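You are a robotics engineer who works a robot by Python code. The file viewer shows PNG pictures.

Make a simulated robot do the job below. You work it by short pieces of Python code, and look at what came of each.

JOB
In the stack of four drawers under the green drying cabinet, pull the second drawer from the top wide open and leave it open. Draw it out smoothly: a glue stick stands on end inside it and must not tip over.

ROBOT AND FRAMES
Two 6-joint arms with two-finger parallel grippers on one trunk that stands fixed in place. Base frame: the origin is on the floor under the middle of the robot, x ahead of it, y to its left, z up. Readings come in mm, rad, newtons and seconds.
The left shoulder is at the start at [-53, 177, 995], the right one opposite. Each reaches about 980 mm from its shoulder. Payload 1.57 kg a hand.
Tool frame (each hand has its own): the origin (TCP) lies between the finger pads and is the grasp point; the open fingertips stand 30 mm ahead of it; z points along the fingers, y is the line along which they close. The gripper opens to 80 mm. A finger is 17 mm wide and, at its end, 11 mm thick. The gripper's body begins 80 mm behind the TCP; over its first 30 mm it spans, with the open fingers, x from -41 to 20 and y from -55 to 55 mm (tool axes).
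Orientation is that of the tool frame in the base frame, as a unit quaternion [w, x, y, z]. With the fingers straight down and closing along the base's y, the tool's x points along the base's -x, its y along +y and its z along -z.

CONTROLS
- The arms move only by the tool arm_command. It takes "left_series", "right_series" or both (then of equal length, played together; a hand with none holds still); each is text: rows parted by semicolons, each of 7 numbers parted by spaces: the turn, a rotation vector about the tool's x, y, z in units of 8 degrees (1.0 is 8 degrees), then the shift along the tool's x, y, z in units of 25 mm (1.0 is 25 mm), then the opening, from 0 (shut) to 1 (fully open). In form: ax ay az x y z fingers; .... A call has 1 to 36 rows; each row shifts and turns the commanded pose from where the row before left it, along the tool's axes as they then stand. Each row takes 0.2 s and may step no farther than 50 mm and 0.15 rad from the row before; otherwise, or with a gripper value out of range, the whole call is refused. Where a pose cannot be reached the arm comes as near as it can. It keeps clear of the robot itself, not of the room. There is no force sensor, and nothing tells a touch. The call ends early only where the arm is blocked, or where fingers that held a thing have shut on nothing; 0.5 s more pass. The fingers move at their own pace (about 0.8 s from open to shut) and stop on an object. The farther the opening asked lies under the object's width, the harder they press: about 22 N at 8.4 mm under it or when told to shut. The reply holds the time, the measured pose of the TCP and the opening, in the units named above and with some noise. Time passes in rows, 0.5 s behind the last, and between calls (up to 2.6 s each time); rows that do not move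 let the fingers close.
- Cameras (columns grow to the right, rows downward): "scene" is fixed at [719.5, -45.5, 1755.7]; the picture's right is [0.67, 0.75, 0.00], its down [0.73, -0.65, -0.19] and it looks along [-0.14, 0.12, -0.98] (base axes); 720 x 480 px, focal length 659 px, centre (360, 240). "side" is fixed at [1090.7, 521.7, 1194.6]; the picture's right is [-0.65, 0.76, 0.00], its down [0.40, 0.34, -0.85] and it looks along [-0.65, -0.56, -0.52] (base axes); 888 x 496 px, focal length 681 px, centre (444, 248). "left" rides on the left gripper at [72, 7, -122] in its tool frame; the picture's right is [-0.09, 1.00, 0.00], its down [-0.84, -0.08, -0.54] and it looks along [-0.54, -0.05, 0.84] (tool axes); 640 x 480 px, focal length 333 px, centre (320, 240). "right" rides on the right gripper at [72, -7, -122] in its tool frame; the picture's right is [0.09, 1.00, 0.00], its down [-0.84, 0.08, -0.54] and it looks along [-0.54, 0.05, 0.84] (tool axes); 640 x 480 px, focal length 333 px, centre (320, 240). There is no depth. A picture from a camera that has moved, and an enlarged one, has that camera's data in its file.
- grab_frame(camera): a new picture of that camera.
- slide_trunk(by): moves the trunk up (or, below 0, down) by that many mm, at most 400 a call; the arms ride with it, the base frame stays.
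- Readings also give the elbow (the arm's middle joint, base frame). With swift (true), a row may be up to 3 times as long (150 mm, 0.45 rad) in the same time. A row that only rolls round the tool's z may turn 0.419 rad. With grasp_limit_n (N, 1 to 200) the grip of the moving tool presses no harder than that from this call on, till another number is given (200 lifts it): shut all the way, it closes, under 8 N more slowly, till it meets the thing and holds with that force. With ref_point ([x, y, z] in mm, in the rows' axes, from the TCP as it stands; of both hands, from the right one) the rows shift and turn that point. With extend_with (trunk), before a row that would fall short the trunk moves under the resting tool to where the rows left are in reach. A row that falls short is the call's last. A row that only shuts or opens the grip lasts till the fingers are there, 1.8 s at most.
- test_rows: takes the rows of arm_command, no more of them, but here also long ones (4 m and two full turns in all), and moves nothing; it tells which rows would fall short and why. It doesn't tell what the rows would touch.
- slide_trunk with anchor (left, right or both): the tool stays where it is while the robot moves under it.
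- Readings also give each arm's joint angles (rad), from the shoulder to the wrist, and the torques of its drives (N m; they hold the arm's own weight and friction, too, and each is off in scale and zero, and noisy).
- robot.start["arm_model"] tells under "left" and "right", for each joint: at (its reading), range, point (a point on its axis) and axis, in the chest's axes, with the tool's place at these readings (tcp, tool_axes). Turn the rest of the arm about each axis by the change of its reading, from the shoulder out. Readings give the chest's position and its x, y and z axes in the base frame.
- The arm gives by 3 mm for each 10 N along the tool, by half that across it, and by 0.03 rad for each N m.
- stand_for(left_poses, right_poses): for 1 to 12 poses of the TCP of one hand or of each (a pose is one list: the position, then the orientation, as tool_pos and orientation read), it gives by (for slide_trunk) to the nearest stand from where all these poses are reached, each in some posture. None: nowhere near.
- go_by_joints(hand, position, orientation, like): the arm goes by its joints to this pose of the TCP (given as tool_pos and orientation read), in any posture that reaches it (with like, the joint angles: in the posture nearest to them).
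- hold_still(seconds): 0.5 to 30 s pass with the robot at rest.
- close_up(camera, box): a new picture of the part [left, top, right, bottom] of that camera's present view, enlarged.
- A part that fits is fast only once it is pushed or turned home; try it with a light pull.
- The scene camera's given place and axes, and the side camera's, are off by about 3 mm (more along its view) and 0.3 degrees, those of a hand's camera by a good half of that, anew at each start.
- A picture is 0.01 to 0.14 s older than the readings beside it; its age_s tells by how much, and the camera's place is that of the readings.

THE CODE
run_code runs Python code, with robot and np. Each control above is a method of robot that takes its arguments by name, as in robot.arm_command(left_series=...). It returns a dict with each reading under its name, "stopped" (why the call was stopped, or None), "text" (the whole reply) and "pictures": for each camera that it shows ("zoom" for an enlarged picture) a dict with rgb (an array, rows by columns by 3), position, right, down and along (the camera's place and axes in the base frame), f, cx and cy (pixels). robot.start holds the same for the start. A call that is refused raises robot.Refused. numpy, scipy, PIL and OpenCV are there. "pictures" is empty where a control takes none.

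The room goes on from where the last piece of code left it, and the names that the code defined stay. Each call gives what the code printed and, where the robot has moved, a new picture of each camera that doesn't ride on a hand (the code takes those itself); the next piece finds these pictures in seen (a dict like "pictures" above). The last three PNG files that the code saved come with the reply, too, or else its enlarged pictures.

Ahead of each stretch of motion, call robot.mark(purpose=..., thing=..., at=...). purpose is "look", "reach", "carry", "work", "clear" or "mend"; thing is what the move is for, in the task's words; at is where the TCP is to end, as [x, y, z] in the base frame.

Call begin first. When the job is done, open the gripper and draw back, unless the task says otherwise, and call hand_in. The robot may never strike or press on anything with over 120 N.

Request:
begin()

```text
The code runs in /workdir/runs/start0.
time_s: 0.0
left_tool_pos: [463.8, 275.9, 862.8]
left_orientation: [0.001, 0.0, 1.0, 0.0]
left_gripper_width: 80.2
left_joint angles: [0.197, 0.4, 0.0, 2.089, 0.028, 1.433, -0.199]
left_joint torques: [-0.6, -16.23, -1.88, -6.97, -0.25, -0.47, 0.01]
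left_elbow: [117.7, 205.1, 1290.9]
right_tool_pos: [333.6, -105.2, 899.2]
right_orientation: [0.0, 0.0, 1.0, 0.0]
right_gripper_width: 80.0
right_joint angles: [-0.192, 0.009, 0.0, 2.122, -0.026, 1.433, 0.194]
right_joint torques: [-0.55, -9.69, 0.13, -7.7, -0.06, -0.01, 0.18]
right_elbow: [-1.2, -177.1, 1336.1]
trunk travel left (down, up): [-277.0, 50.0]
chest position: [-83.3, 0.6, 998.2]
chest axes: [[0.9902, 0.0, -0.1397], [0.0, 1.0, 0.0], [0.1397, 0.0, 0.9902]]
at 0 s; pictures: scene, side
```

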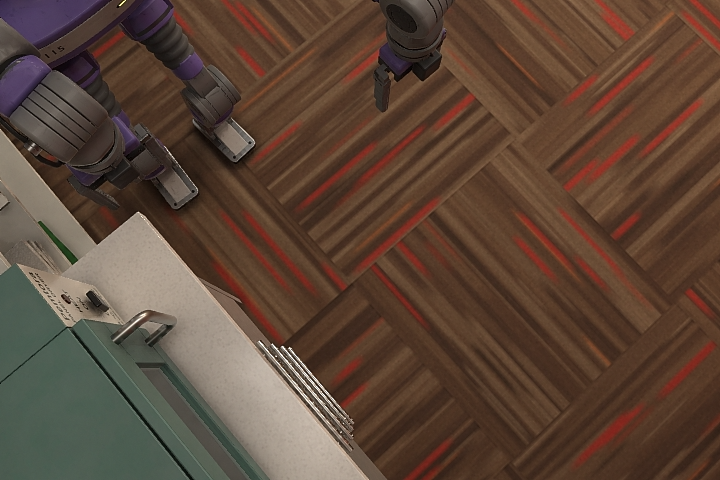

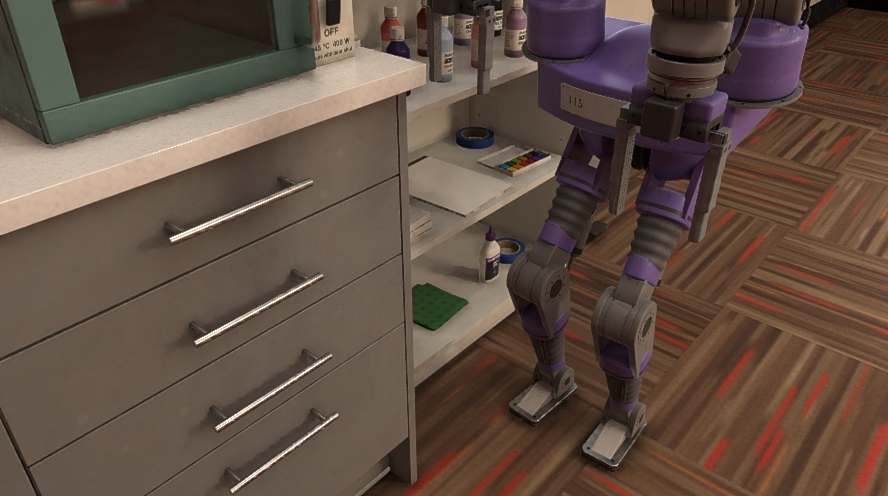

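```python
import json
from PIL import Image
print(robot.start.keys())
print(json.dumps(robot.start['arm_model'], default=lambda o: np.array(o).tolist()))
for k,p in robot.start['pictures'].items():
    print(k,{a:b for a,b in p.items() if a!='rgb'})
z1=robot.close_up(camera='scene',box=[230,310,380,460])
z2=robot.close_up(camera='side',box=[140,160,380,360])
for z in (z1,z2):
    p=z['pictures']['zoom'];print(p['rgb'].shape,{a:b for a,b in p.items() if a!='rgb'})
```

```text
dict_keys(['stopped', 'text', 'time_s', 'left_tool_pos', 'left_orientation', 'left_gripper_width', 'left_joint angles', 'left_joint torques', 'left_elbow', 'right_tool_pos', 'right_orientation', 'right_gripper_width', 'right_joint angles', 'right_joint torques', 'right_elbow', 'trunk travel left (down, up)', 'chest position', 'chest axes', 'pictures', 'arm_model'])
{"left": {"at": [0.19652, 0.39985, 0.0, 2.08846, 0.0274, 1.43326, -0.19827], "range": [[-2.25147, 2.25147], [-0.90757, 1.46608], [0.0, 0.0], [0.48869, 2.9147], [-2.86234, 2.86234], [-2.00713, 2.00713], [-3.00197, 3.00197]], "point": [[30.0, 176.6, -161.9], [30.0, 176.6, 0.0], [69.3, 184.4, 94.8], [161.1, 202.6, 316.1], [431.0, 256.4, 159.4], [529.1, 275.9, 159.4], [538.2, 275.9, 95.0]], "axis": [[0.0, 0.0, 1.0], [0.0, 0.0, 0.0], [0.0, 0.0, 0.0], [0.0, 0.0, 0.0], [-0.9808, -0.1952, 0.0], [-0.1951, 0.9804, -0.0274], [-0.1398, -0.0001, 0.9902]], "slides": [false, false, false, false, false, false, false], "tcp": [559.9, 275.9, -58.5], "tool_axes": [[-0.9902, 0.0, -0.1398], [0.0, 1.0, 0.0001], [0.1398, 0.0001, -0.9902]]}, "right": {"at": [-0.19251, 0.00838, 0.0, 2.12162, -0.02705, 1.43309, 0.19443], "range": [[-2.25147, 2.25147], [-0.90757, 1.46608], [0.0, 0.0], [0.48869, 2.9147], [-2.86234, 2.86234], [-2.00713, 2.00713], [-3.00197, 3.00197]],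 "point": [[30.0, -176.6, -161.9], [30.0, -176.6, 0.0], [30.9, -176.4, 103.0], [32.8, -176.0, 343.2], [297.8, -124.3, 177.4], [395.9, -105.2, 177.4], [405.0, -105.2, 113.0]], "axis": [[0.0, 0.0, -1.0], [0.0, 0.0, 0.0], [0.0, 0.0, 0.0], [0.0, 0.0, 0.0], [0.9815, 0.1914, 0.0], [-0.1913, 0.9812, -0.027], [0.1398, 0.0, -0.9902]], "slides": [false, false, false, false, false, false, false], "tcp": [426.7, -105.2, -40.5], "tool_axes": [[-0.9902, 0.0001, -0.1398], [0.0001, 1.0, 0.0], [0.1398, 0.0, -0.9902]]}}
scene {'position': array([ 719.5,  -45.5, 1755.7]), 'right': array([0.6651, 0.7468, 0.    ]), 'down': array([ 0.7338, -0.6535, -0.1859]), 'along': array([-0.1388,  0.1236, -0.9826]), 'f': 659.4, 'cx': 360.0, 'cy': 240.0, 'age_s': 0.043}
right {'position': array([ 261.7, -112.8, 1021.8]), 'right': array([-0.0917,  0.9958,  0.0013]), 'down': array([0.8367, 0.0763, 0.5424]), 'along': array([ 0.54  ,  0.0509, -0.8401]), 'f': 333.0, 'cx': 320.0, 'cy': 240.0, 'age_s': 0.027}
left {'position': array([390.9, 282.3, 985.2]), 'right': array([ 0.0929,  0.9957, -0.0019]), 'down': array([ 0.8371, -0.077 ,  0.5416]), 'along': array([ 0.5391, -0.0519, -0.8406]), 'f': 333.0, 'cx': 320.0, 'cy': 240.0, 'age_s': 0.048}
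side {'position': array([1090.7,  521.7, 1194.6]), 'right': array([-0.654 ,  0.7565,  0.    ]), 'down': array([ 0.395 ,  0.3415, -0.8528]), 'along': array([-0.6451, -0.5578, -0.5222]), 'f': 681.4, 'cx': 444.0, 'cy': 248.0, 'age_s': 0.042}
(480, 720, 3) {'position': array([ 719.5,  -45.5, 1755.7]), 'right': array([0.6651, 0.7468, 0.    ]), 'down': array([ 0.7338, -0.6535, -0.1859]), 'along': array([-0.1388,  0.1236, -0.9826]), 'f': 2110.1, 'cx': 536.0, 'cy': -224.0, 'age_s': 0.043}
(496, 888, 3) {'position': array([1090.7,  521.7, 1194.6]), 'right': array([-0.654 ,  0.7565,  0.    ]), 'down': array([ 0.395 ,  0.3415, -0.8528]), 'along': array([-0.6451, -0.5578, -0.5222]), 'f': 1689.8, 'cx': 900.3, 'cy': 218.2, 'age_s': 0.042}
at 0 s; pictures: 002_zoom.png, 003_zoom.png
```

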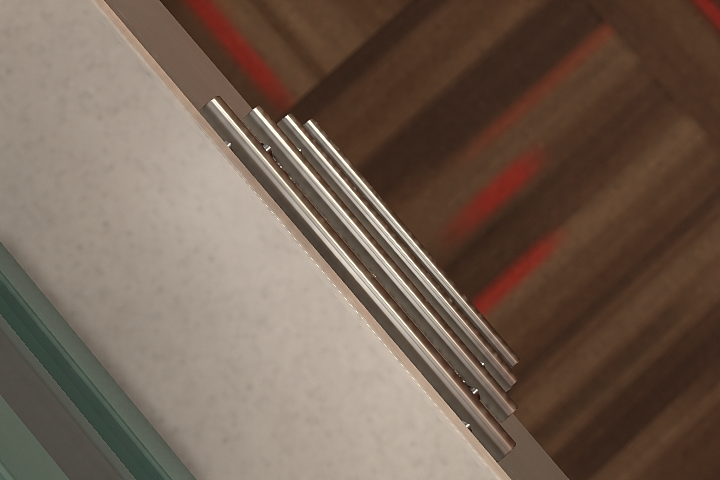

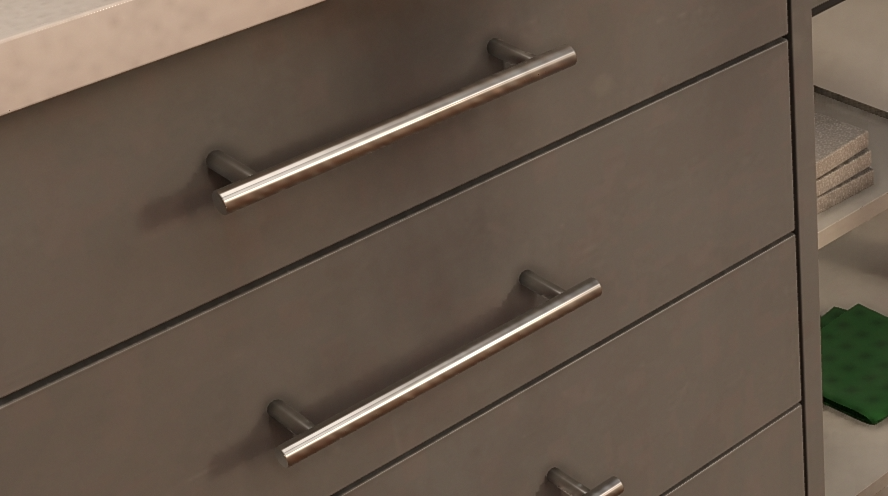

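```python
def ray(p,u,v):
    d=np.array(p['along'])+np.array(p['right'])*(u-p['cx'])/p['f']+np.array(p['down'])*(v-p['cy'])/p['f']
    return np.array(p['position'],float),d/np.linalg.norm(d)
def tri(*rs):
    A=np.zeros((3,3));b=np.zeros(3)
    for o,d in rs:
        M=np.eye(3)-np.outer(d,d);A+=M;b+=M@o
    x=np.linalg.solve(A,b)
    return x,[round(float(np.linalg.norm(np.cross(x-o,d))),1) for o,d in rs]
def proj(p,x):
    d=np.array(x)-p['position'];z=d@p['along']
    return np.array([p['cx']+p['f']*(d@p['right'])/z,p['cy']+p['f']*(d@p['down'])/z])
np.set_printoptions(precision=3,suppress=True)
A=z1['pictures']['zoom'];B=z2['pictures']['zoom']
S=robot.start['pictures']['scene'];D=robot.start['pictures']['side']
print('h1 near',tri(ray(A,212,102),ray(B,573,55)))
print('h1 far',tri(ray(A,508,449),ray(B,222,203)))
print('h2 near',tri(ray(A,254,110),ray(B,597,286)))
print('h2 far',tri(ray(A,510,412),ray(B,286,457)))
print('h3 near',tri(ray(A,285,118),ray(D,331,356)))
print('h3 far',tri(ray(A,512,386),ray(D,217,429)))
print('h4 near',tri(ray(A,309,123),ray(D,337,415)))
print('h4 far',tri(ray(A,514,364),ray(D,233,491)))
print('counter corner',tri(ray(S,139,212),ray(D,426,64)))
for k in ('left','right'):
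    Image.fromarray(robot.start['pictures'][k]['rgb']).save(k+'.png')
```

```text
h1 near (array([ 598.847, -131.443,  805.255]), [0.9, 0.9])
h1 far (array([ 798.502, -132.005,  805.465]), [0.2, 0.2])
h2 near (array([ 598.727, -131.748,  659.813]), [0.0, 0.0])
h2 far (array([ 797.701, -132.635,  658.643]), [0.2, 0.2])
h3 near (array([ 597.688, -132.875,  510.733]), [0.2, 0.2])
h3 far (array([ 797.748, -133.678,  512.655]), [0.7, 0.7])
h4 near (array([ 598.695, -132.384,  387.704]), [0.3, 0.3])
h4 far (array([ 796.673, -132.864,  388.03 ]), [0.6, 0.6])
counter corner (array([ 377.797, -130.399,  910.592]), [1.4, 1.4])
at 0 s; pictures: left.png, right.png
```

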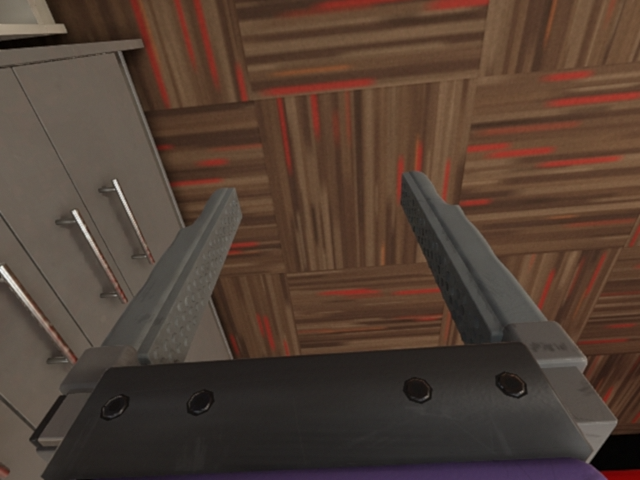

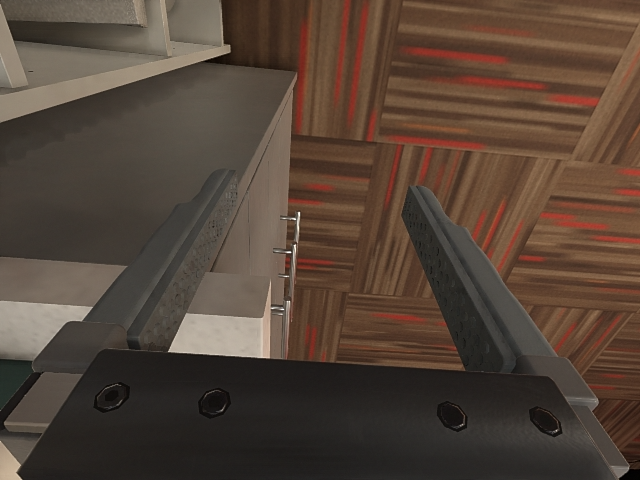

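```python
from scipy.spatial.transform import Rotation as Rot
def onplane(p,u,v,ax,val):
    o,d=ray(p,u,v);return o+d*(val-o[ax])/d[ax]
z3=robot.close_up(camera='side',box=[180,262,338,352]);C=z3['pictures']['zoom']
print('posts',onplane(B,274,408,2,659.2),onplane(B,526,277,2,659.2),onplane(B,214,160,2,805.3),onplane(B,494,47,2,805.3))
for uv in [(399,176),(401,254),(0,359),(29,466),(404,322),(397,97)]:
    print(uv,onplane(D,*uv,1,-165))
def quat(R):
    q=Rot.from_matrix(R).as_quat();return [float(q[3]),float(q[0]),float(q[1]),float(q[2])]
def mat(q): return Rot.from_quat([q[1],q[2],q[3],q[0]]).as_matrix()
def grasp_R(yaw,pitch):
    yaw,pitch=np.radians([yaw,pitch])
    z0=np.array([0,-np.cos(pitch),-np.sin(pitch)]);y=np.array([0,np.sin(pitch),-np.cos(pitch)])
    z=z0*np.cos(yaw)+np.array([1,0,0])*np.sin(yaw)
    return np.column_stack([np.cross(y,z),y,z])
for yaw in (0,15,25,35):
  for pitch in (0,20,35):
    R=grasp_R(yaw,pitch)
    ps=[[690.,float(y),662.]+quat(R) for y in (-120,0,150,250,340)]
    r=robot.stand_for(left_poses=ps)
    print(yaw,pitch,r['text'][:200].replace('\n',' | '))
```

```text
posts [ 780.25 -171.24  659.2 ] [ 618.732 -170.486  659.2  ] [ 780.188 -170.918  805.3  ] [ 619.154 -169.977  805.3  ]
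(399, 176) [ 404.21 -165.    733.75]
(401, 254) [ 406.486 -165.     590.896]
(0, 359) [ 984.008 -165.     738.375]
(29, 466) [ 999.761 -165.     594.181]
(404, 322) [ 405.592 -165.     447.517]
(397, 97) [ 402.132 -165.     860.876]
0 0 by: None
0 20 by: None
0 35 by: None
15 0 by: None
15 20 by: None
15 35 by: None
25 0 by: None
25 20 by: None
25 35 by: None
35 0 by: None
35 20 by: -200.0
35 35 by: -200.0
at 0 s; pictures: scene, side, 004_zoom.png
```

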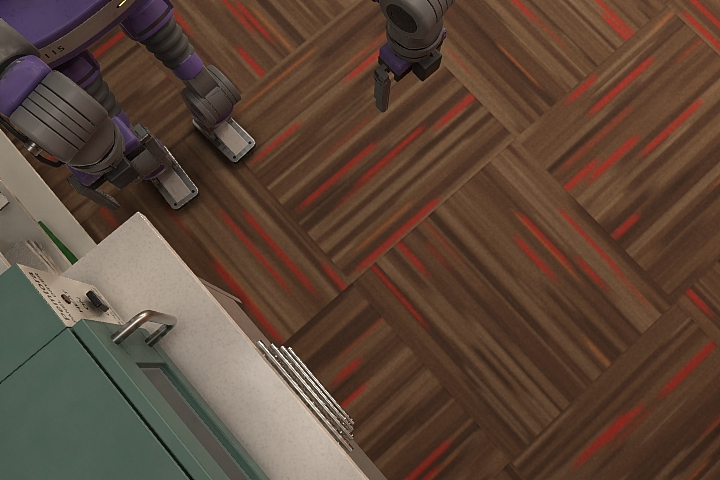

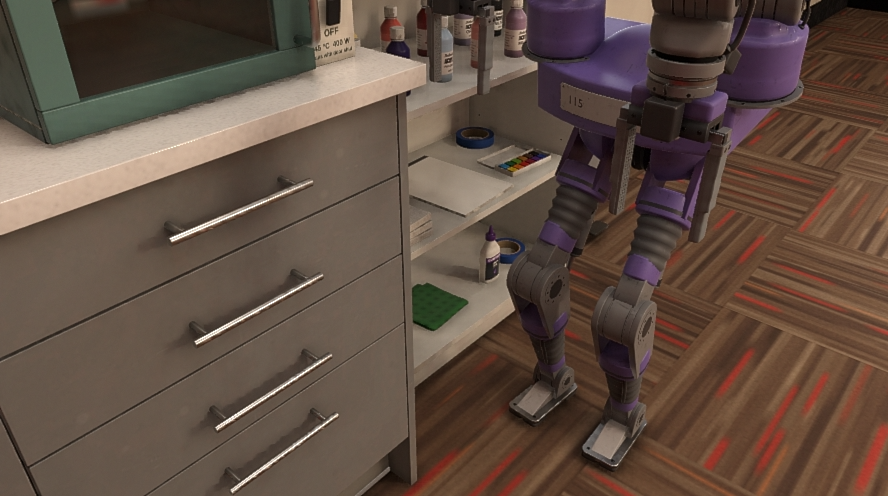

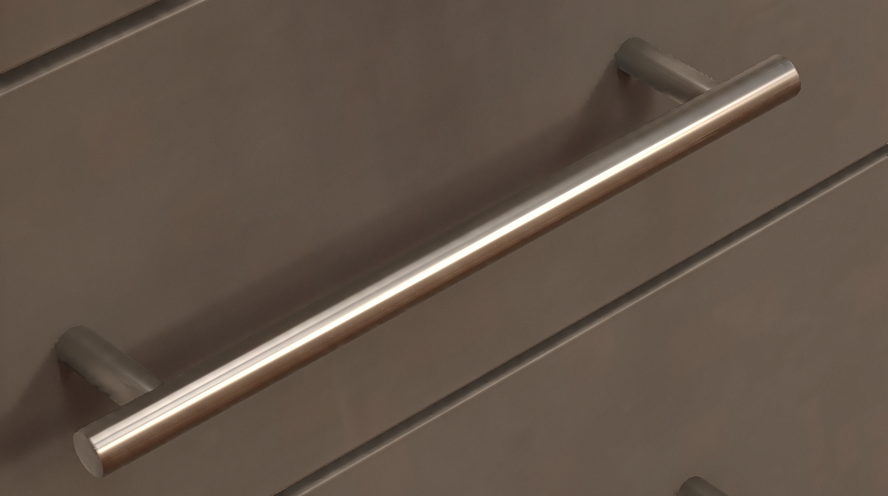

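```python
st=robot.start
CP=np.array(st['chest position']);CA=np.array(st['chest axes'])
def ik(P,R,side=1,CP=CP,CA=CA):
    W=CA@(np.array(P)-220*R[:,2]-CP)
    d=W-np.array([30,176.6*side,0])
    q1=np.arctan2(d[1],d[0]);r=np.hypot(d[0],d[1])-100;h=d[2]
    L=np.hypot(r,h);a,b=343.2,316.7
    if L>a+b: return None,L
    th=np.arctan2(r,h)
    q2=th-np.arccos((a*a+L*L-b*b)/(2*a*L));q4=th+np.arccos((b*b+L*L-a*a)/(2*b*L))
    z=CA@R[:,2];f=np.array([np.cos(q1),np.sin(q1),0])
    q6=np.arccos(z@f)
    return np.array([q1*side,q2,q4,q6]),L
print(ik(st['left_tool_pos'],mat(st['left_orientation'])))
for x in (650,690):
 for yaw in (25,35,45,55):
  for pitch in (0,20,35,50):
    R=grasp_R(yaw,pitch)
    ps=[[float(x),float(y),660.]+quat(R) for y in (-130,0,150,300)]
    r=robot.stand_for(left_poses=ps)
    print(x,yaw,pitch,r['text'][:40].replace('\n',' | '),[ (q,round(L)) for q,L in [ik([x,y,660],R) for y in (-130,300)]])
```

```text
(array([0.195, 0.4  , 2.086, 1.431]), np.float64(439.3655472780194))
650 25 0 by: -200.0 [(array([-0.164,  1.615,  2.385,  0.975]), 612), (None, 673)]
650 25 20 by: -200.0 [(array([-0.185,  1.409,  2.399,  0.914]), 581), (array([0.45 , 1.606, 2.122, 1.526]), 638)]
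650 25 35 by: -200.0 [(array([-0.223,  1.293,  2.367,  0.872]), 567), (array([0.423, 1.418, 2.192, 1.427]), 611)]
650 25 50 by: -200.0 [(array([-0.277,  1.214,  2.313,  0.856]), 563), (array([0.379, 1.274, 2.232, 1.304]), 586)]
650 35 0 by: -200.0 [(array([-0.203,  1.557,  2.505,  0.765]), 587), (array([0.456, 1.734, 2.232, 1.421]), 640)]
650 35 20 by: -200.0 [(array([-0.222,  1.378,  2.505,  0.705]), 558), (array([0.447, 1.499, 2.311, 1.354]), 606)]
650 35 35 by: -200.0 [(array([-0.258,  1.273,  2.472,  0.67 ]), 545), (array([0.421, 1.355, 2.345, 1.262]), 581)]
650 35 50 by: -200.0 [(array([-0.309,  1.2  ,  2.42 ,  0.669]), 541), (array([0.379, 1.234, 2.369, 1.144]), 557)]
650 45 0 by: -200.0 [(array([-0.252,  1.525,  2.591,  0.547]), 569), (array([0.441, 1.618, 2.421, 1.233]), 607)]
650 45 20 by: -200.0 [(array([-0.27 ,  1.373,  2.585,  0.485]), 543), (array([0.433, 1.444, 2.456, 1.173]), 577)]
650 45 35 by: -200.0 [(array([-0.302,  1.281,  2.555,  0.463]), 531), (array([0.409, 1.326, 2.475, 1.088]), 554)]
650 45 50 by: -200.0 [(array([-0.347,  1.216,  2.509,  0.486]), 527), (array([0.371, 1.226, 2.492, 0.979]), 532)]
650 55 0 by: -200.0 [(array([-0.31 ,  1.51 ,  2.646,  0.326]), 556), (array([0.415, 1.551, 2.559, 1.035]), 578)]
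650 55 20 by: -200.0 [(array([-0.325,  1.387,  2.639,  0.258]), 535), (array([0.408, 1.417, 2.576, 0.981]), 552)]
650 55 35 by: -100.0 [(array([-0.352,  1.312,  2.615,  0.259]), 525), (array([0.387, 1.325, 2.589, 0.907]), 533)]
650 55 50 by: 0.0 [(array([-0.389,  1.258,  2.577,  0.327]), 522), (array([0.354, 1.245, 2.602, 0.809]), 514)]
690 25 0 by: None [(array([-0.155,  1.75 ,  2.17 ,  0.985]), 645), (None, 704)]
690 25 20 by: None [(array([-0.174,  1.504,  2.235,  0.924]), 616), (None, 671)]
690 25 35 by: None [(array([-0.21 ,  1.383,  2.217,  0.883]), 604), (array([0.401, 1.568, 1.985, 1.408]), 646)]
690 25 50 by: -200.0 [(array([-0.261,  1.307,  2.168,  0.865]), 600), (array([0.359, 1.385, 2.072, 1.289]), 621)]
690 35 0 by: -200.0 [(array([-0.191,  1.642,  2.339,  0.777]), 620), (None, 671)]
690 35 20 by: -200.0 [(array([-0.209,  1.45 ,  2.36 ,  0.717]), 593), (array([0.423, 1.62 , 2.125, 1.331]), 639)]
690 35 35 by: -200.0 [(array([-0.243,  1.344,  2.335,  0.682]), 581), (array([0.398, 1.447, 2.192, 1.241]), 615)]
690 35 50 by: -200.0 [(array([-0.291,  1.274,  2.288,  0.677]), 577), (array([0.358, 1.315, 2.233, 1.126]), 592)]
690 45 0 by: -200.0 [(array([-0.237,  1.589,  2.442,  0.562]), 601), (array([0.417, 1.724, 2.239, 1.209]), 638)]
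690 45 20 by: -200.0 [(array([-0.254,  1.431,  2.449,  0.501]), 576), (array([0.408, 1.521, 2.308, 1.149]), 610)]
690 45 35 by: -200.0 [(array([-0.284,  1.34 ,  2.425,  0.476]), 565), (array([0.386, 1.395, 2.34 , 1.066]), 588)]
690 45 50 by: -200.0 [(array([-0.326,  1.277,  2.383,  0.494]), 562), (array([0.349, 1.289, 2.365, 0.96 ]), 567)]
690 55 0 by: -200.0 [(array([-0.291,  1.562,  2.507,  0.344]), 588), (array([0.391, 1.617, 2.413, 1.01 ]), 608)]
690 55 20 by: -200.0 [(array([-0.305,  1.436,  2.508,  0.277]), 568), (array([0.383, 1.474, 2.443, 0.957]), 584)]
690 55 35 by: -200.0 [(array([-0.33 ,  1.362,  2.488,  0.272]), 558), (array([0.364, 1.378, 2.461, 0.884]), 566)]
690 55 50 by: -200.0 [(array([-0.365,  1.311,  2.453,  0.328]), 555), (array([0.332, 1.296, 2.479, 0.789]), 548)]
at 0 s; pictures: scene, side
```

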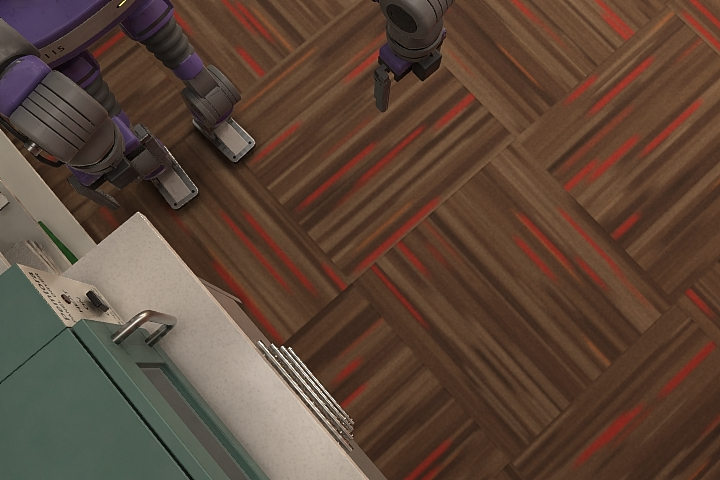

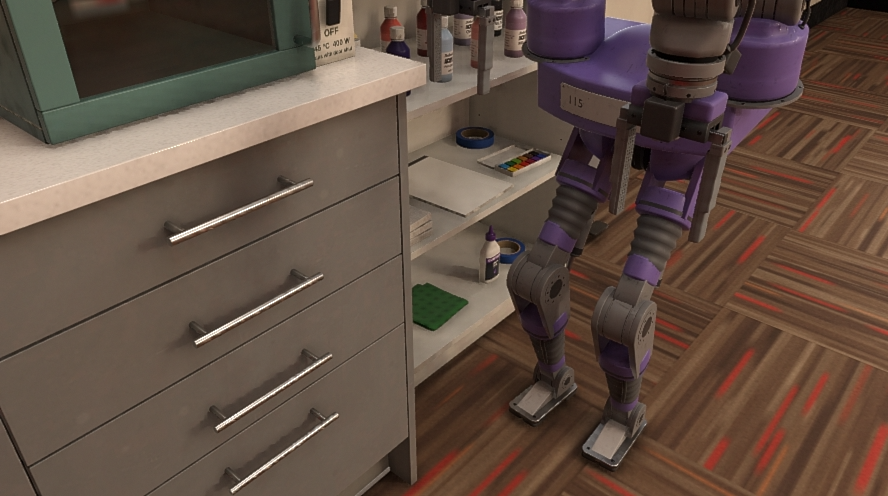

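```python
def rows(P0,R0,poses):
    out=[];P=np.array(P0,float);R=R0
    for Pn,Rn,g in poses:
        rv=Rot.from_matrix(R.T@Rn).as_rotvec()/np.radians(8);d=R.T@(np.array(Pn)-P)/25
        out.append(' '.join('%.5f'%v for v in [*rv,*d,g]));P=np.array(Pn,float);R=Rn
    return '; '.join(out)
P0=np.array(st['left_tool_pos']);R0=mat(st['left_orientation'])
for x,yaw,pitch in [(660,30,30),(660,35,35),(680,35,35),(690,40,35),(680,40,30),(670,40,40)]:
    R=grasp_R(yaw,pitch);G=np.array([x,-132,659.2])-10*R[:,2]
    ps=[(G-80*R[:,2],R,.5),(G,R,.5)]+[(G+[0,d,0],R,.5) for d in (100,200,300,350,400,450,500,550)]
    r=robot.test_rows(left_series=rows(P0,R0,ps))
    print(x,yaw,pitch,r['text'])
```

```text
660 30 30 left hand would fall short: row 9, 10 (row 9: joint 2 at its end (1 is at the shoulder); short by 50.0 mm and 0.0 rad; the last pose is in reach with the trunk moved by -150.0 mm; with extend_with the robot looks for a place from which the rows are in reach)
660 35 35 left hand would fall short: row 10 (row 10: joint 2 at its end (1 is at the shoulder); short by 40.0 mm and 0.0 rad; the last pose is in reach with the trunk moved by -50.0 mm; with extend_with the robot looks for a place from which the rows are in reach)
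680 35 35 left hand would fall short: row 9, 10 (row 9: joint 2 at its end (1 is at the shoulder); short by 21.0 mm and 0.0 rad; the last pose is in reach with the trunk moved by -100.0 mm; with extend_with the robot looks for a place from which the rows are in reach)
690 40 35 left hand would fall short: row 9, 10 (row 9: joint 2 at its end (1 is at the shoulder); short by 11.0 mm and 0.0 rad; the last pose is in reach with the trunk moved by -100.0 mm; with extend_with the robot looks for a place from which the rows are in reach)
680 40 30 left hand would fall short: row 9, 10 (row 9: joint 2 at its end (1 is at the shoulder); short by 30.0 mm and 0.0 rad; the last pose is in reach with the trunk moved by -100.0 mm; with extend_with the robot looks for a place from which the rows are in reach)
670 40 40 every row is in reach
at 0 s; pictures: scene, side
```

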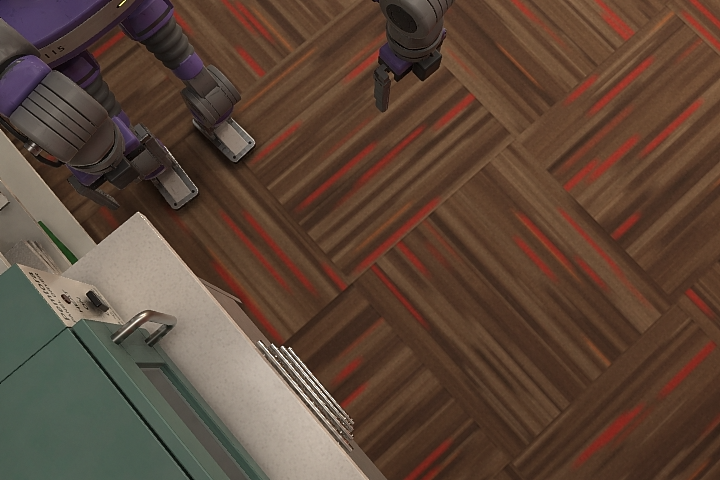

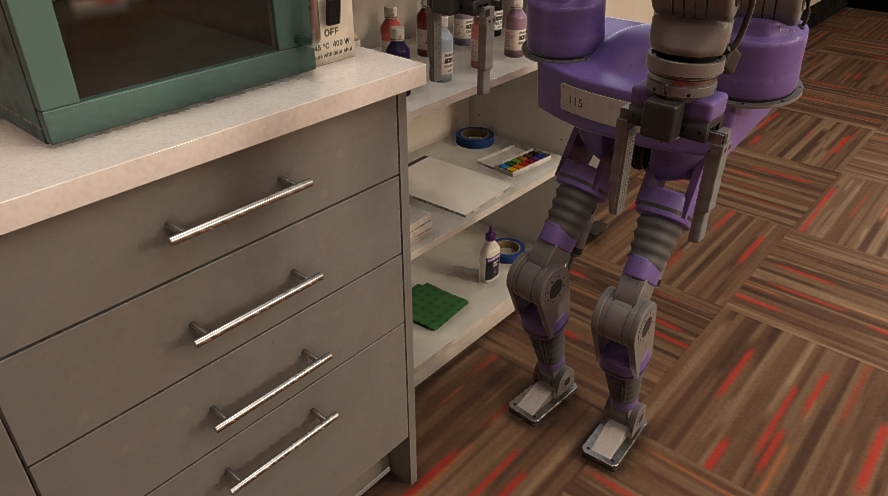

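```python
RG=grasp_R(35,35);BAR=np.array([668,-132.1,659.4])
G=BAR-10*RG[:,2];PRE=G-60*RG[:,2]
def ease(t): return t*t*(3-2*t)
N=17;rv=Rot.from_matrix(R0.T@RG).as_rotvec();Cc=PRE-120*RG[:,2]
ps=[]
for i in range(1,N+1):
    s=ease(i/N)
    ps.append(((1-s)**2*P0+2*s*(1-s)*Cc+s*s*PRE,R0@Rot.from_rotvec(rv*s).as_matrix(),round(1-0.6*s,3)))
ser=rows(P0,R0,ps)
print(max(np.linalg.norm(ps[i][0]-ps[i-1][0]) for i in range(1,N)),np.linalg.norm(rv))
t=robot.test_rows(left_series=ser);print(t['text'])
if 'every row' in t['text']:
    robot.mark(purpose='reach',thing='handle of the second drawer from the top',at=G.tolist())
    r=robot.arm_command(left_series=ser);print(r['text'],PRE,quat(RG))
    L=robot.grab_frame(camera='left')['pictures']['left']
    import cv2
    im=L['rgb'].copy()
    for X in ([598.7,-131.7,659.8],[797.7,-132.6,658.6],BAR,[618.7,-170.5,659.2],[780,-171,659.2]):
        u=proj(L,X);print(u);cv2.circle(im,tuple(int(round(a)) for a in u),2,(255,0,0),-1)
    Image.fromarray(im).resize((1280,960),Image.LANCZOS).save('l1.png')
```

```text
41.72493721807055 1.1238779084532844
every row is in reach
time_s: 3.9
left_tool_pos: [626.7, -85.7, 692.8]
left_orientation: [0.265, -0.139, 0.846, -0.441]
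left_gripper_width: 32.0
left_joint angles: [-0.195, 1.138, 0.0, 2.553, 0.948, 0.723, -0.002]
left_joint torques: [-1.43, -22.26, -1.44, -4.3, 0.36, -0.79, 0.09]
left_elbow: [271.9, 117.7, 1095.2]
right_tool_pos: [333.6, -105.2, 899.2]
right_orientation: [0.0, 0.0, 1.0, 0.0]
right_gripper_width: 80.0
right_joint angles: [-0.192, 0.009, 0.0, 2.122, -0.026, 1.433, 0.194]
right_joint torques: [-0.73, -9.63, 0.59, -7.09, -0.09, 0.03, 0.17]
right_elbow: [-1.2, -177.1, 1336.1]
left joints allow a turn about the tool's z of: [2.967, -2.967]
trunk travel left (down, up): [-277.0, 50.0]
chest position: [-83.3, 0.6, 998.3]
chest axes: [[0.9902, 0.0, -0.1397], [0.0, 1.0, 0.0], [0.1397, 0.0, 0.9902]] [627.85  -85.129 692.289] [0.2667293017598086, -0.13885048591283028, 0.8459572670993779, -0.440377479426739]
[314.027  73.559]
[333.615 245.66 ]
[324.812 169.221]
[272.036  64.693]
[307.121 210.447]
at 4 s; pictures: scene, side, l1.png
```

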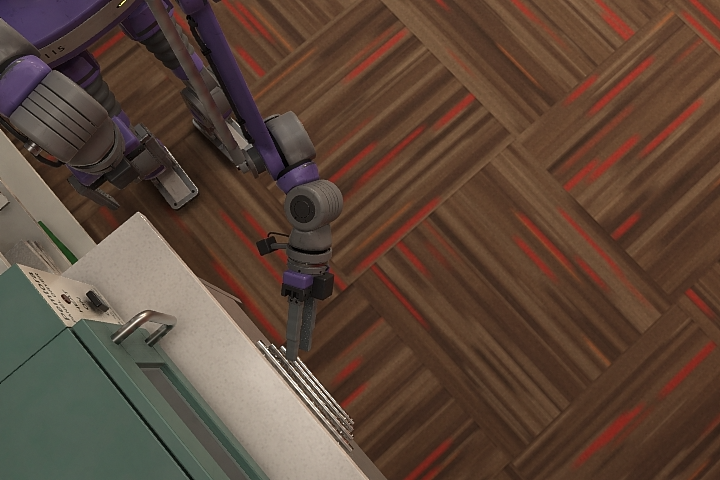

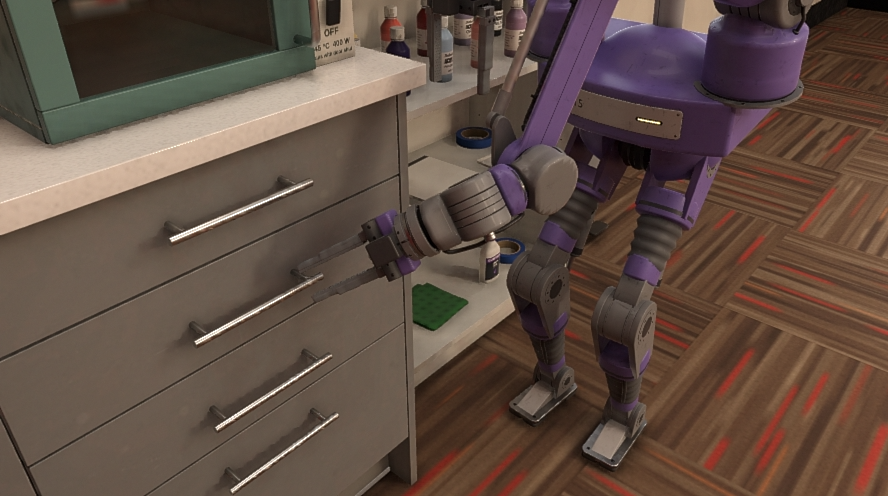

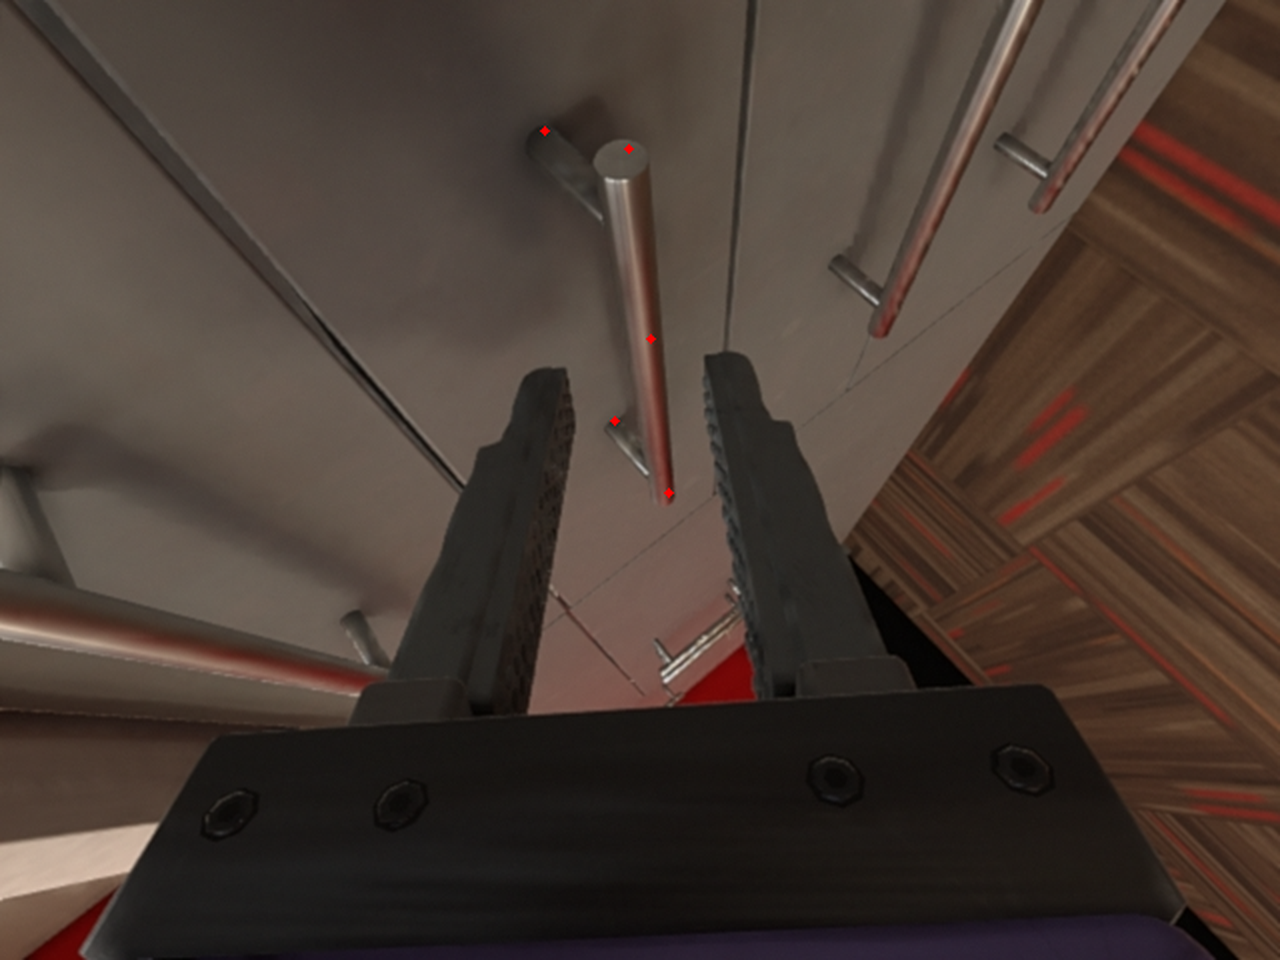

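```python
G2=G+1.5*RG[:,2]-0.5*RG[:,1]
N=6
ps=[(PRE+(G2-PRE)*ease(i/N),RG,0.4) for i in range(1,N+1)]+[(G2,RG,0.0)]
robot.mark(purpose='reach',thing='handle of the second drawer from the top',at=G2.tolist())
r=robot.arm_command(left_series=rows(PRE,RG,ps));print(r['text'],G2)
rg=r
L2=robot.grab_frame(camera='left')['pictures']['left']
Image.fromarray(L2['rgb']).resize((1280,960),Image.LANCZOS).save('l2.png')
Z=robot.close_up(camera='side',box=[180,240,380,352])['pictures']['zoom'];Image.fromarray(Z['rgb']).save('z.png')
```

```text
time_s: 6.1
left_tool_pos: [662.8, -125.1, 661.2]
left_orientation: [0.264, -0.138, 0.846, -0.441]
left_gripper_width: 11.4
left_joint angles: [-0.246, 1.286, 0.0, 2.433, 0.911, 0.682, 0.045]
left_joint torques: [-3.57, -25.85, -1.36, -6.85, 1.16, -1.32, 0.04]
left_elbow: [277.8, 97.2, 1045.6]
right_tool_pos: [333.9, -105.1, 899.2]
right_orientation: [0.0, 0.0, 1.0, 0.0]
right_gripper_width: 80.0
right_joint angles: [-0.192, 0.009, 0.0, 2.121, -0.026, 1.433, 0.194]
right_joint torques: [-0.85, -10.35, 0.0, -7.48, -0.06, -0.05, 0.12]
right_elbow: [-1.2, -177.1, 1336.1]
left joints allow a turn about the tool's z of: [2.967, -2.967]
trunk travel left (down, up): [-277.0, 50.0]
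chest position: [-83.0, 0.7, 998.2]
chest axes: [[0.9901, 0.0, -0.1401], [0.0, 1.0, -0.0001], [0.1401, 0.0001, 0.9901]] [ 663.125 -126.683  663.803]
at 6 s; pictures: scene, side, l2.png, z.png
```

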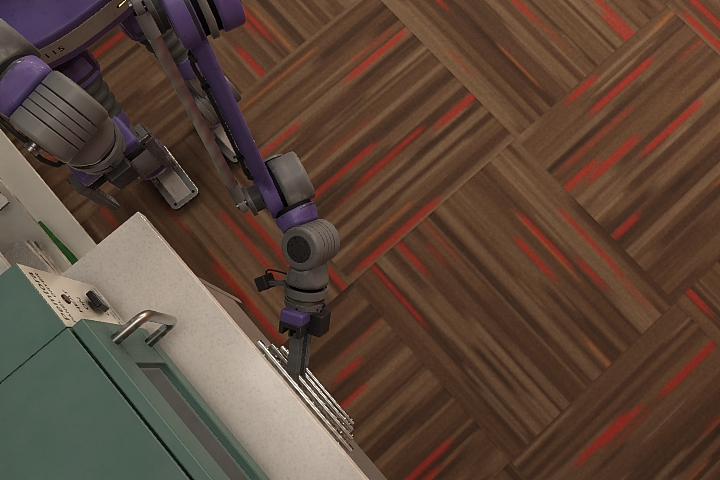

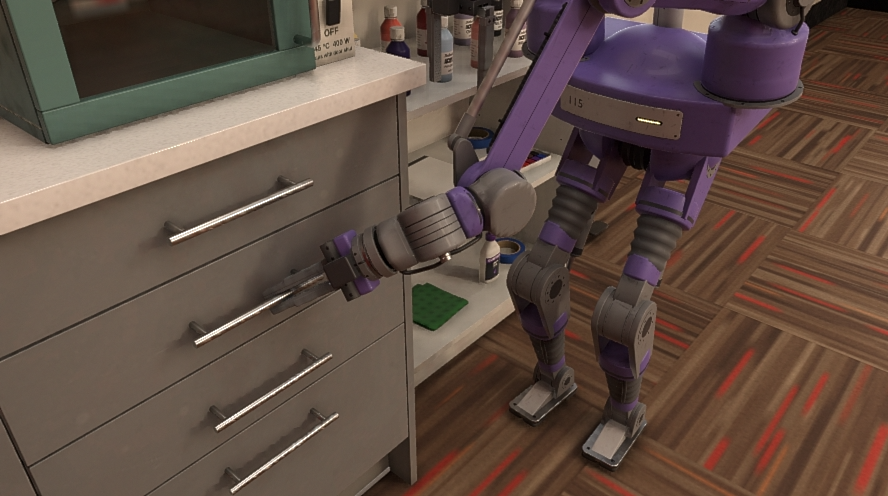

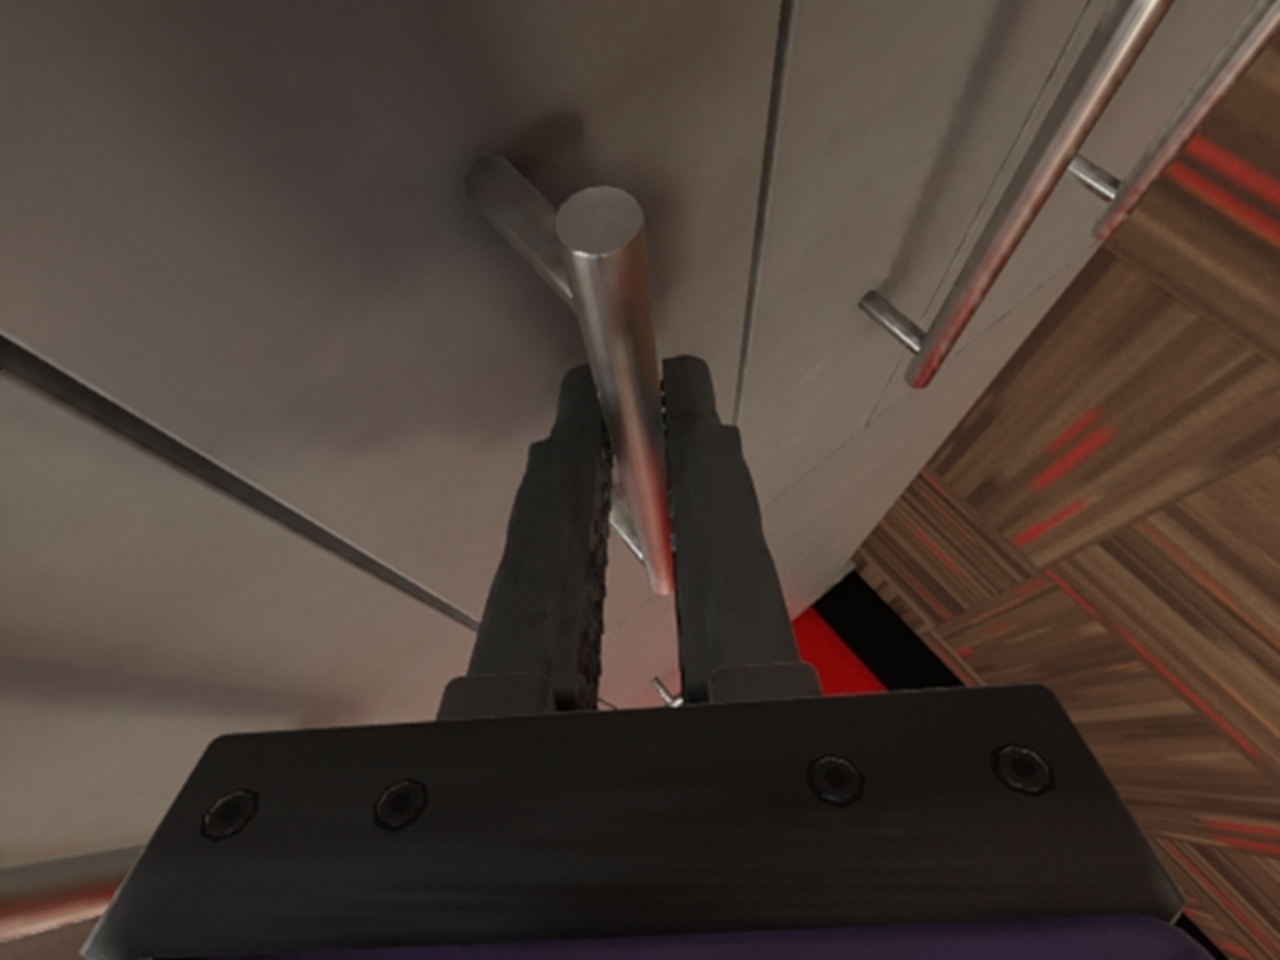

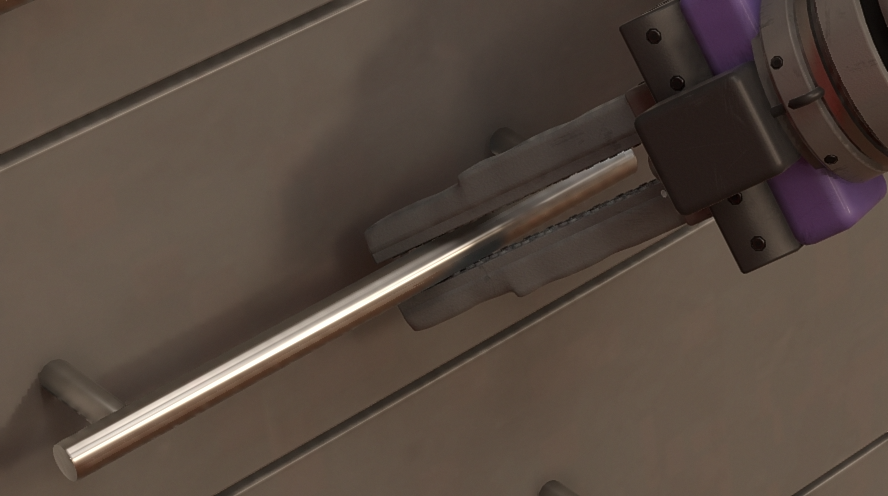

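```python
def profile(N,up,dn):
    v=np.ones(N)
    for i in range(up): v[i]=ease((i+1)/(up+1))
    for i in range(dn): v[N-1-i]=min(v[N-1-i],ease((i+1)/(dn+1)))
    return np.cumsum(v)/v.sum()
s=profile(36,9,5);DIR=np.array([0.002,1,0])
ps=[(G2+DIR*260*s[i]+np.array([0,0,-2.0])*min(1,(i+1)/5),RG,0.0) for i in range(36)]
print(np.diff(s).max()*260/0.2,'mm/s')
robot.mark(purpose='work',thing='second drawer from the top',at=ps[-1][0].tolist())
r=robot.arm_command(left_series=rows(G2,RG,ps));CUR=ps[-1][0];print(r['text'],r['stopped'],CUR)
L3=robot.grab_frame(camera='left')['pictures']['left']
Image.fromarray(L3['rgb']).resize((1280,960),Image.LANCZOS).save('l3.png')
```

```text
44.82758620689663 mm/s
time_s: 13.5
left_tool_pos: [663.1, 129.6, 661.9]
left_orientation: [0.263, -0.137, 0.846, -0.443]
left_gripper_width: 11.5
left_joint angles: [0.164, 1.267, 0.0, 2.464, 1.107, 1.038, -0.243]
left_joint torques: [3.76, -23.62, -1.77, -5.44, 0.3, -1.09, -0.06]
left_elbow: [280.9, 228.2, 1049.0]
right_tool_pos: [333.5, -105.5, 899.0]
right_orientation: [0.0, 0.0, 1.0, 0.0]
right_gripper_width: 80.0
right_joint angles: [-0.192, 0.009, 0.0, 2.122, -0.026, 1.433, 0.194]
right_joint torques: [-0.74, -9.68, 0.37, -7.58, -0.1, -0.05, 0.13]
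right_elbow: [-1.2, -177.1, 1336.1]
left joints allow a turn about the tool's z of: [2.618, -3.142]
trunk travel left (down, up): [-277.0, 50.0]
chest position: [-83.3, 0.3, 998.2]
chest axes: [[0.9902, 0.0001, -0.1398], [0.0, 1.0, 0.0003], [0.1398, -0.0003, 0.9902]] None [663.645 133.317 661.803]
at 14 s; pictures: scene, side, l3.png
```

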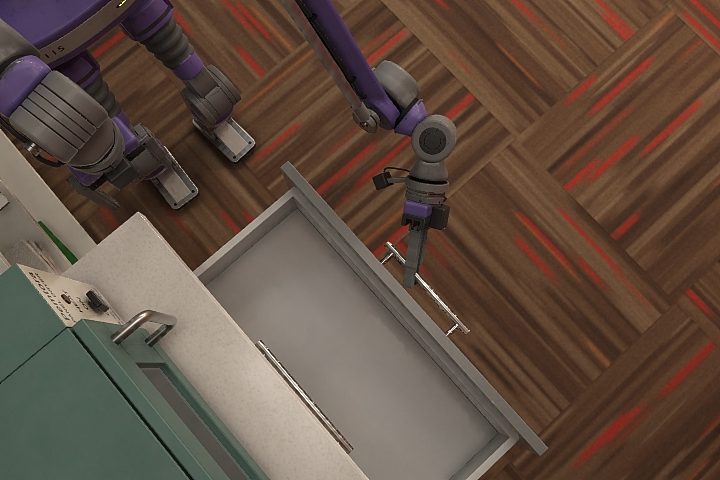

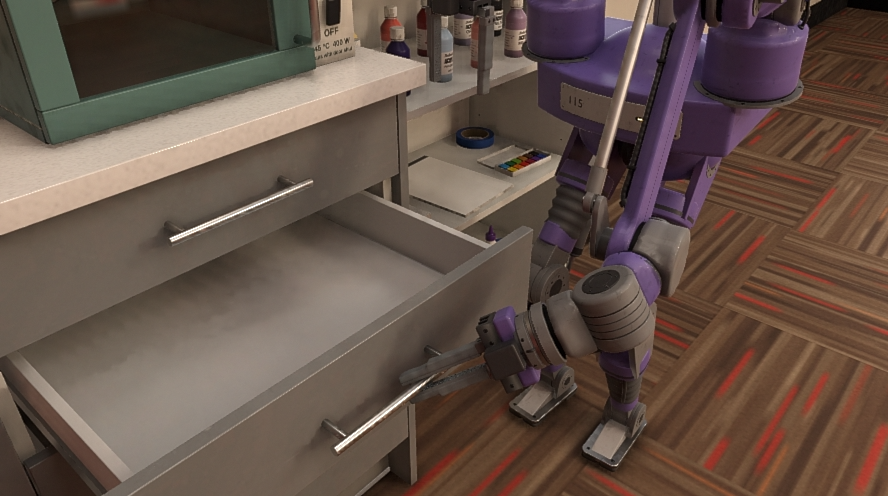

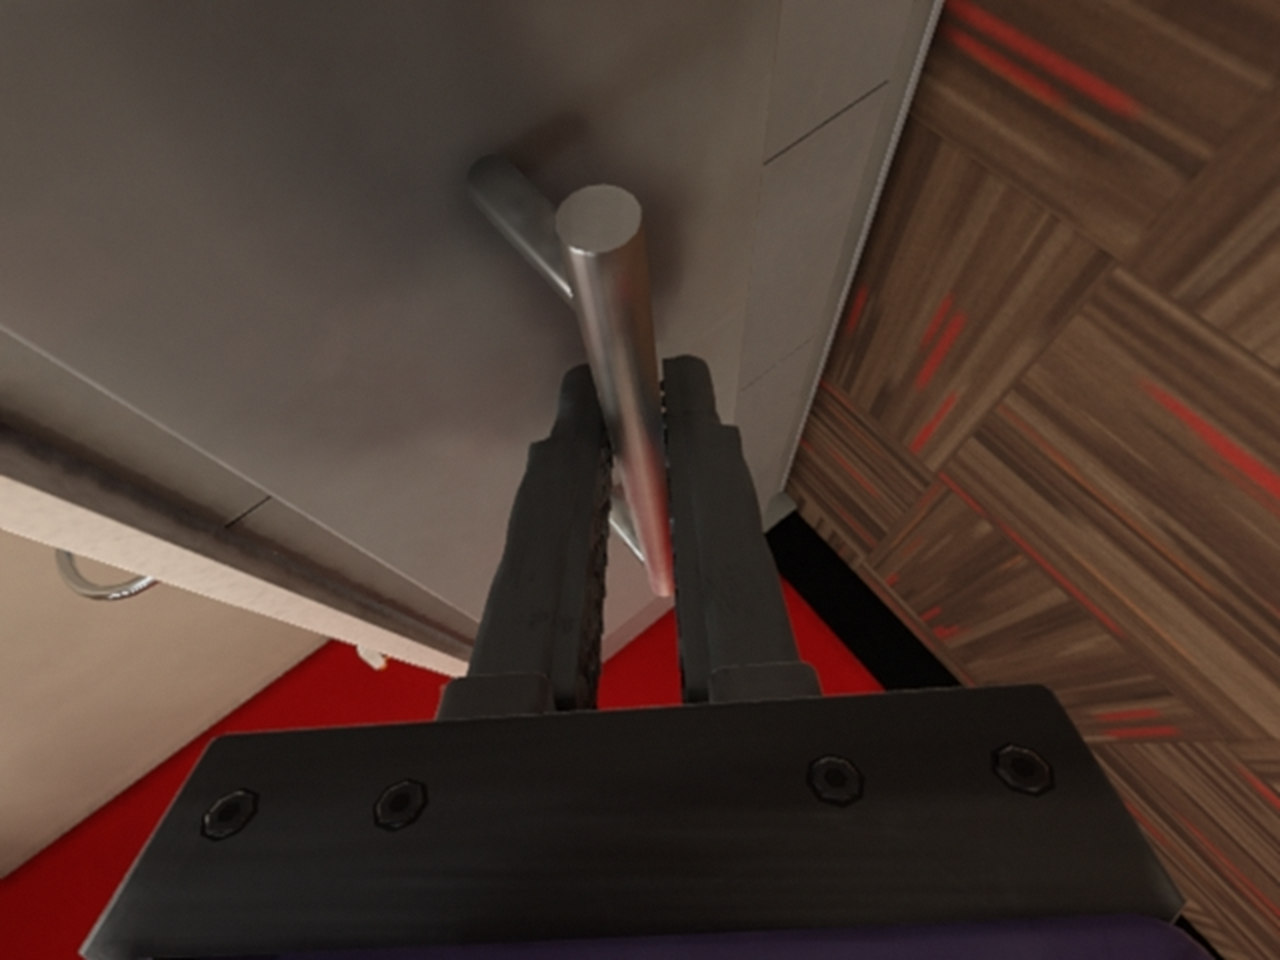

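```python
Rr=robot.grab_frame(camera='right')['pictures']['right']
print('floor pts right cam',onplane(Rr,297,72,2,0),onplane(Rr,205,62,2,0))
for uv in [(0,125),(0,255),(0,330)]: print(uv,onplane(Rr,*uv,0,390))
print('shelf foot',onplane(D,420,383,2,0),onplane(D,510,318,2,0))
Z=robot.close_up(camera='side',box=[380,40,620,260])['pictures']['zoom'];Image.fromarray(Z['rgb']).save('z.png')
Z2=robot.close_up(camera='side',box=[0,330,200,496])['pictures']['zoom'];Image.fromarray(Z2['rgb']).save('z2.png')
Image.fromarray(Rr['rgb']).save('r.png')
```

```text
floor pts right cam [ 375.53  -164.572    0.   ] [ 374.034 -414.463    0.   ]
(0, 125) [ 390.    -465.811  632.231]
(0, 255) [ 390.    -287.015  864.083]
(0, 330) [ 390.    -246.068  917.181]
shelf foot [ 150.782 -371.516    0.   ] [-217.638 -358.75     0.   ]
at 14 s; pictures: z.png, z2.png, r.png
```

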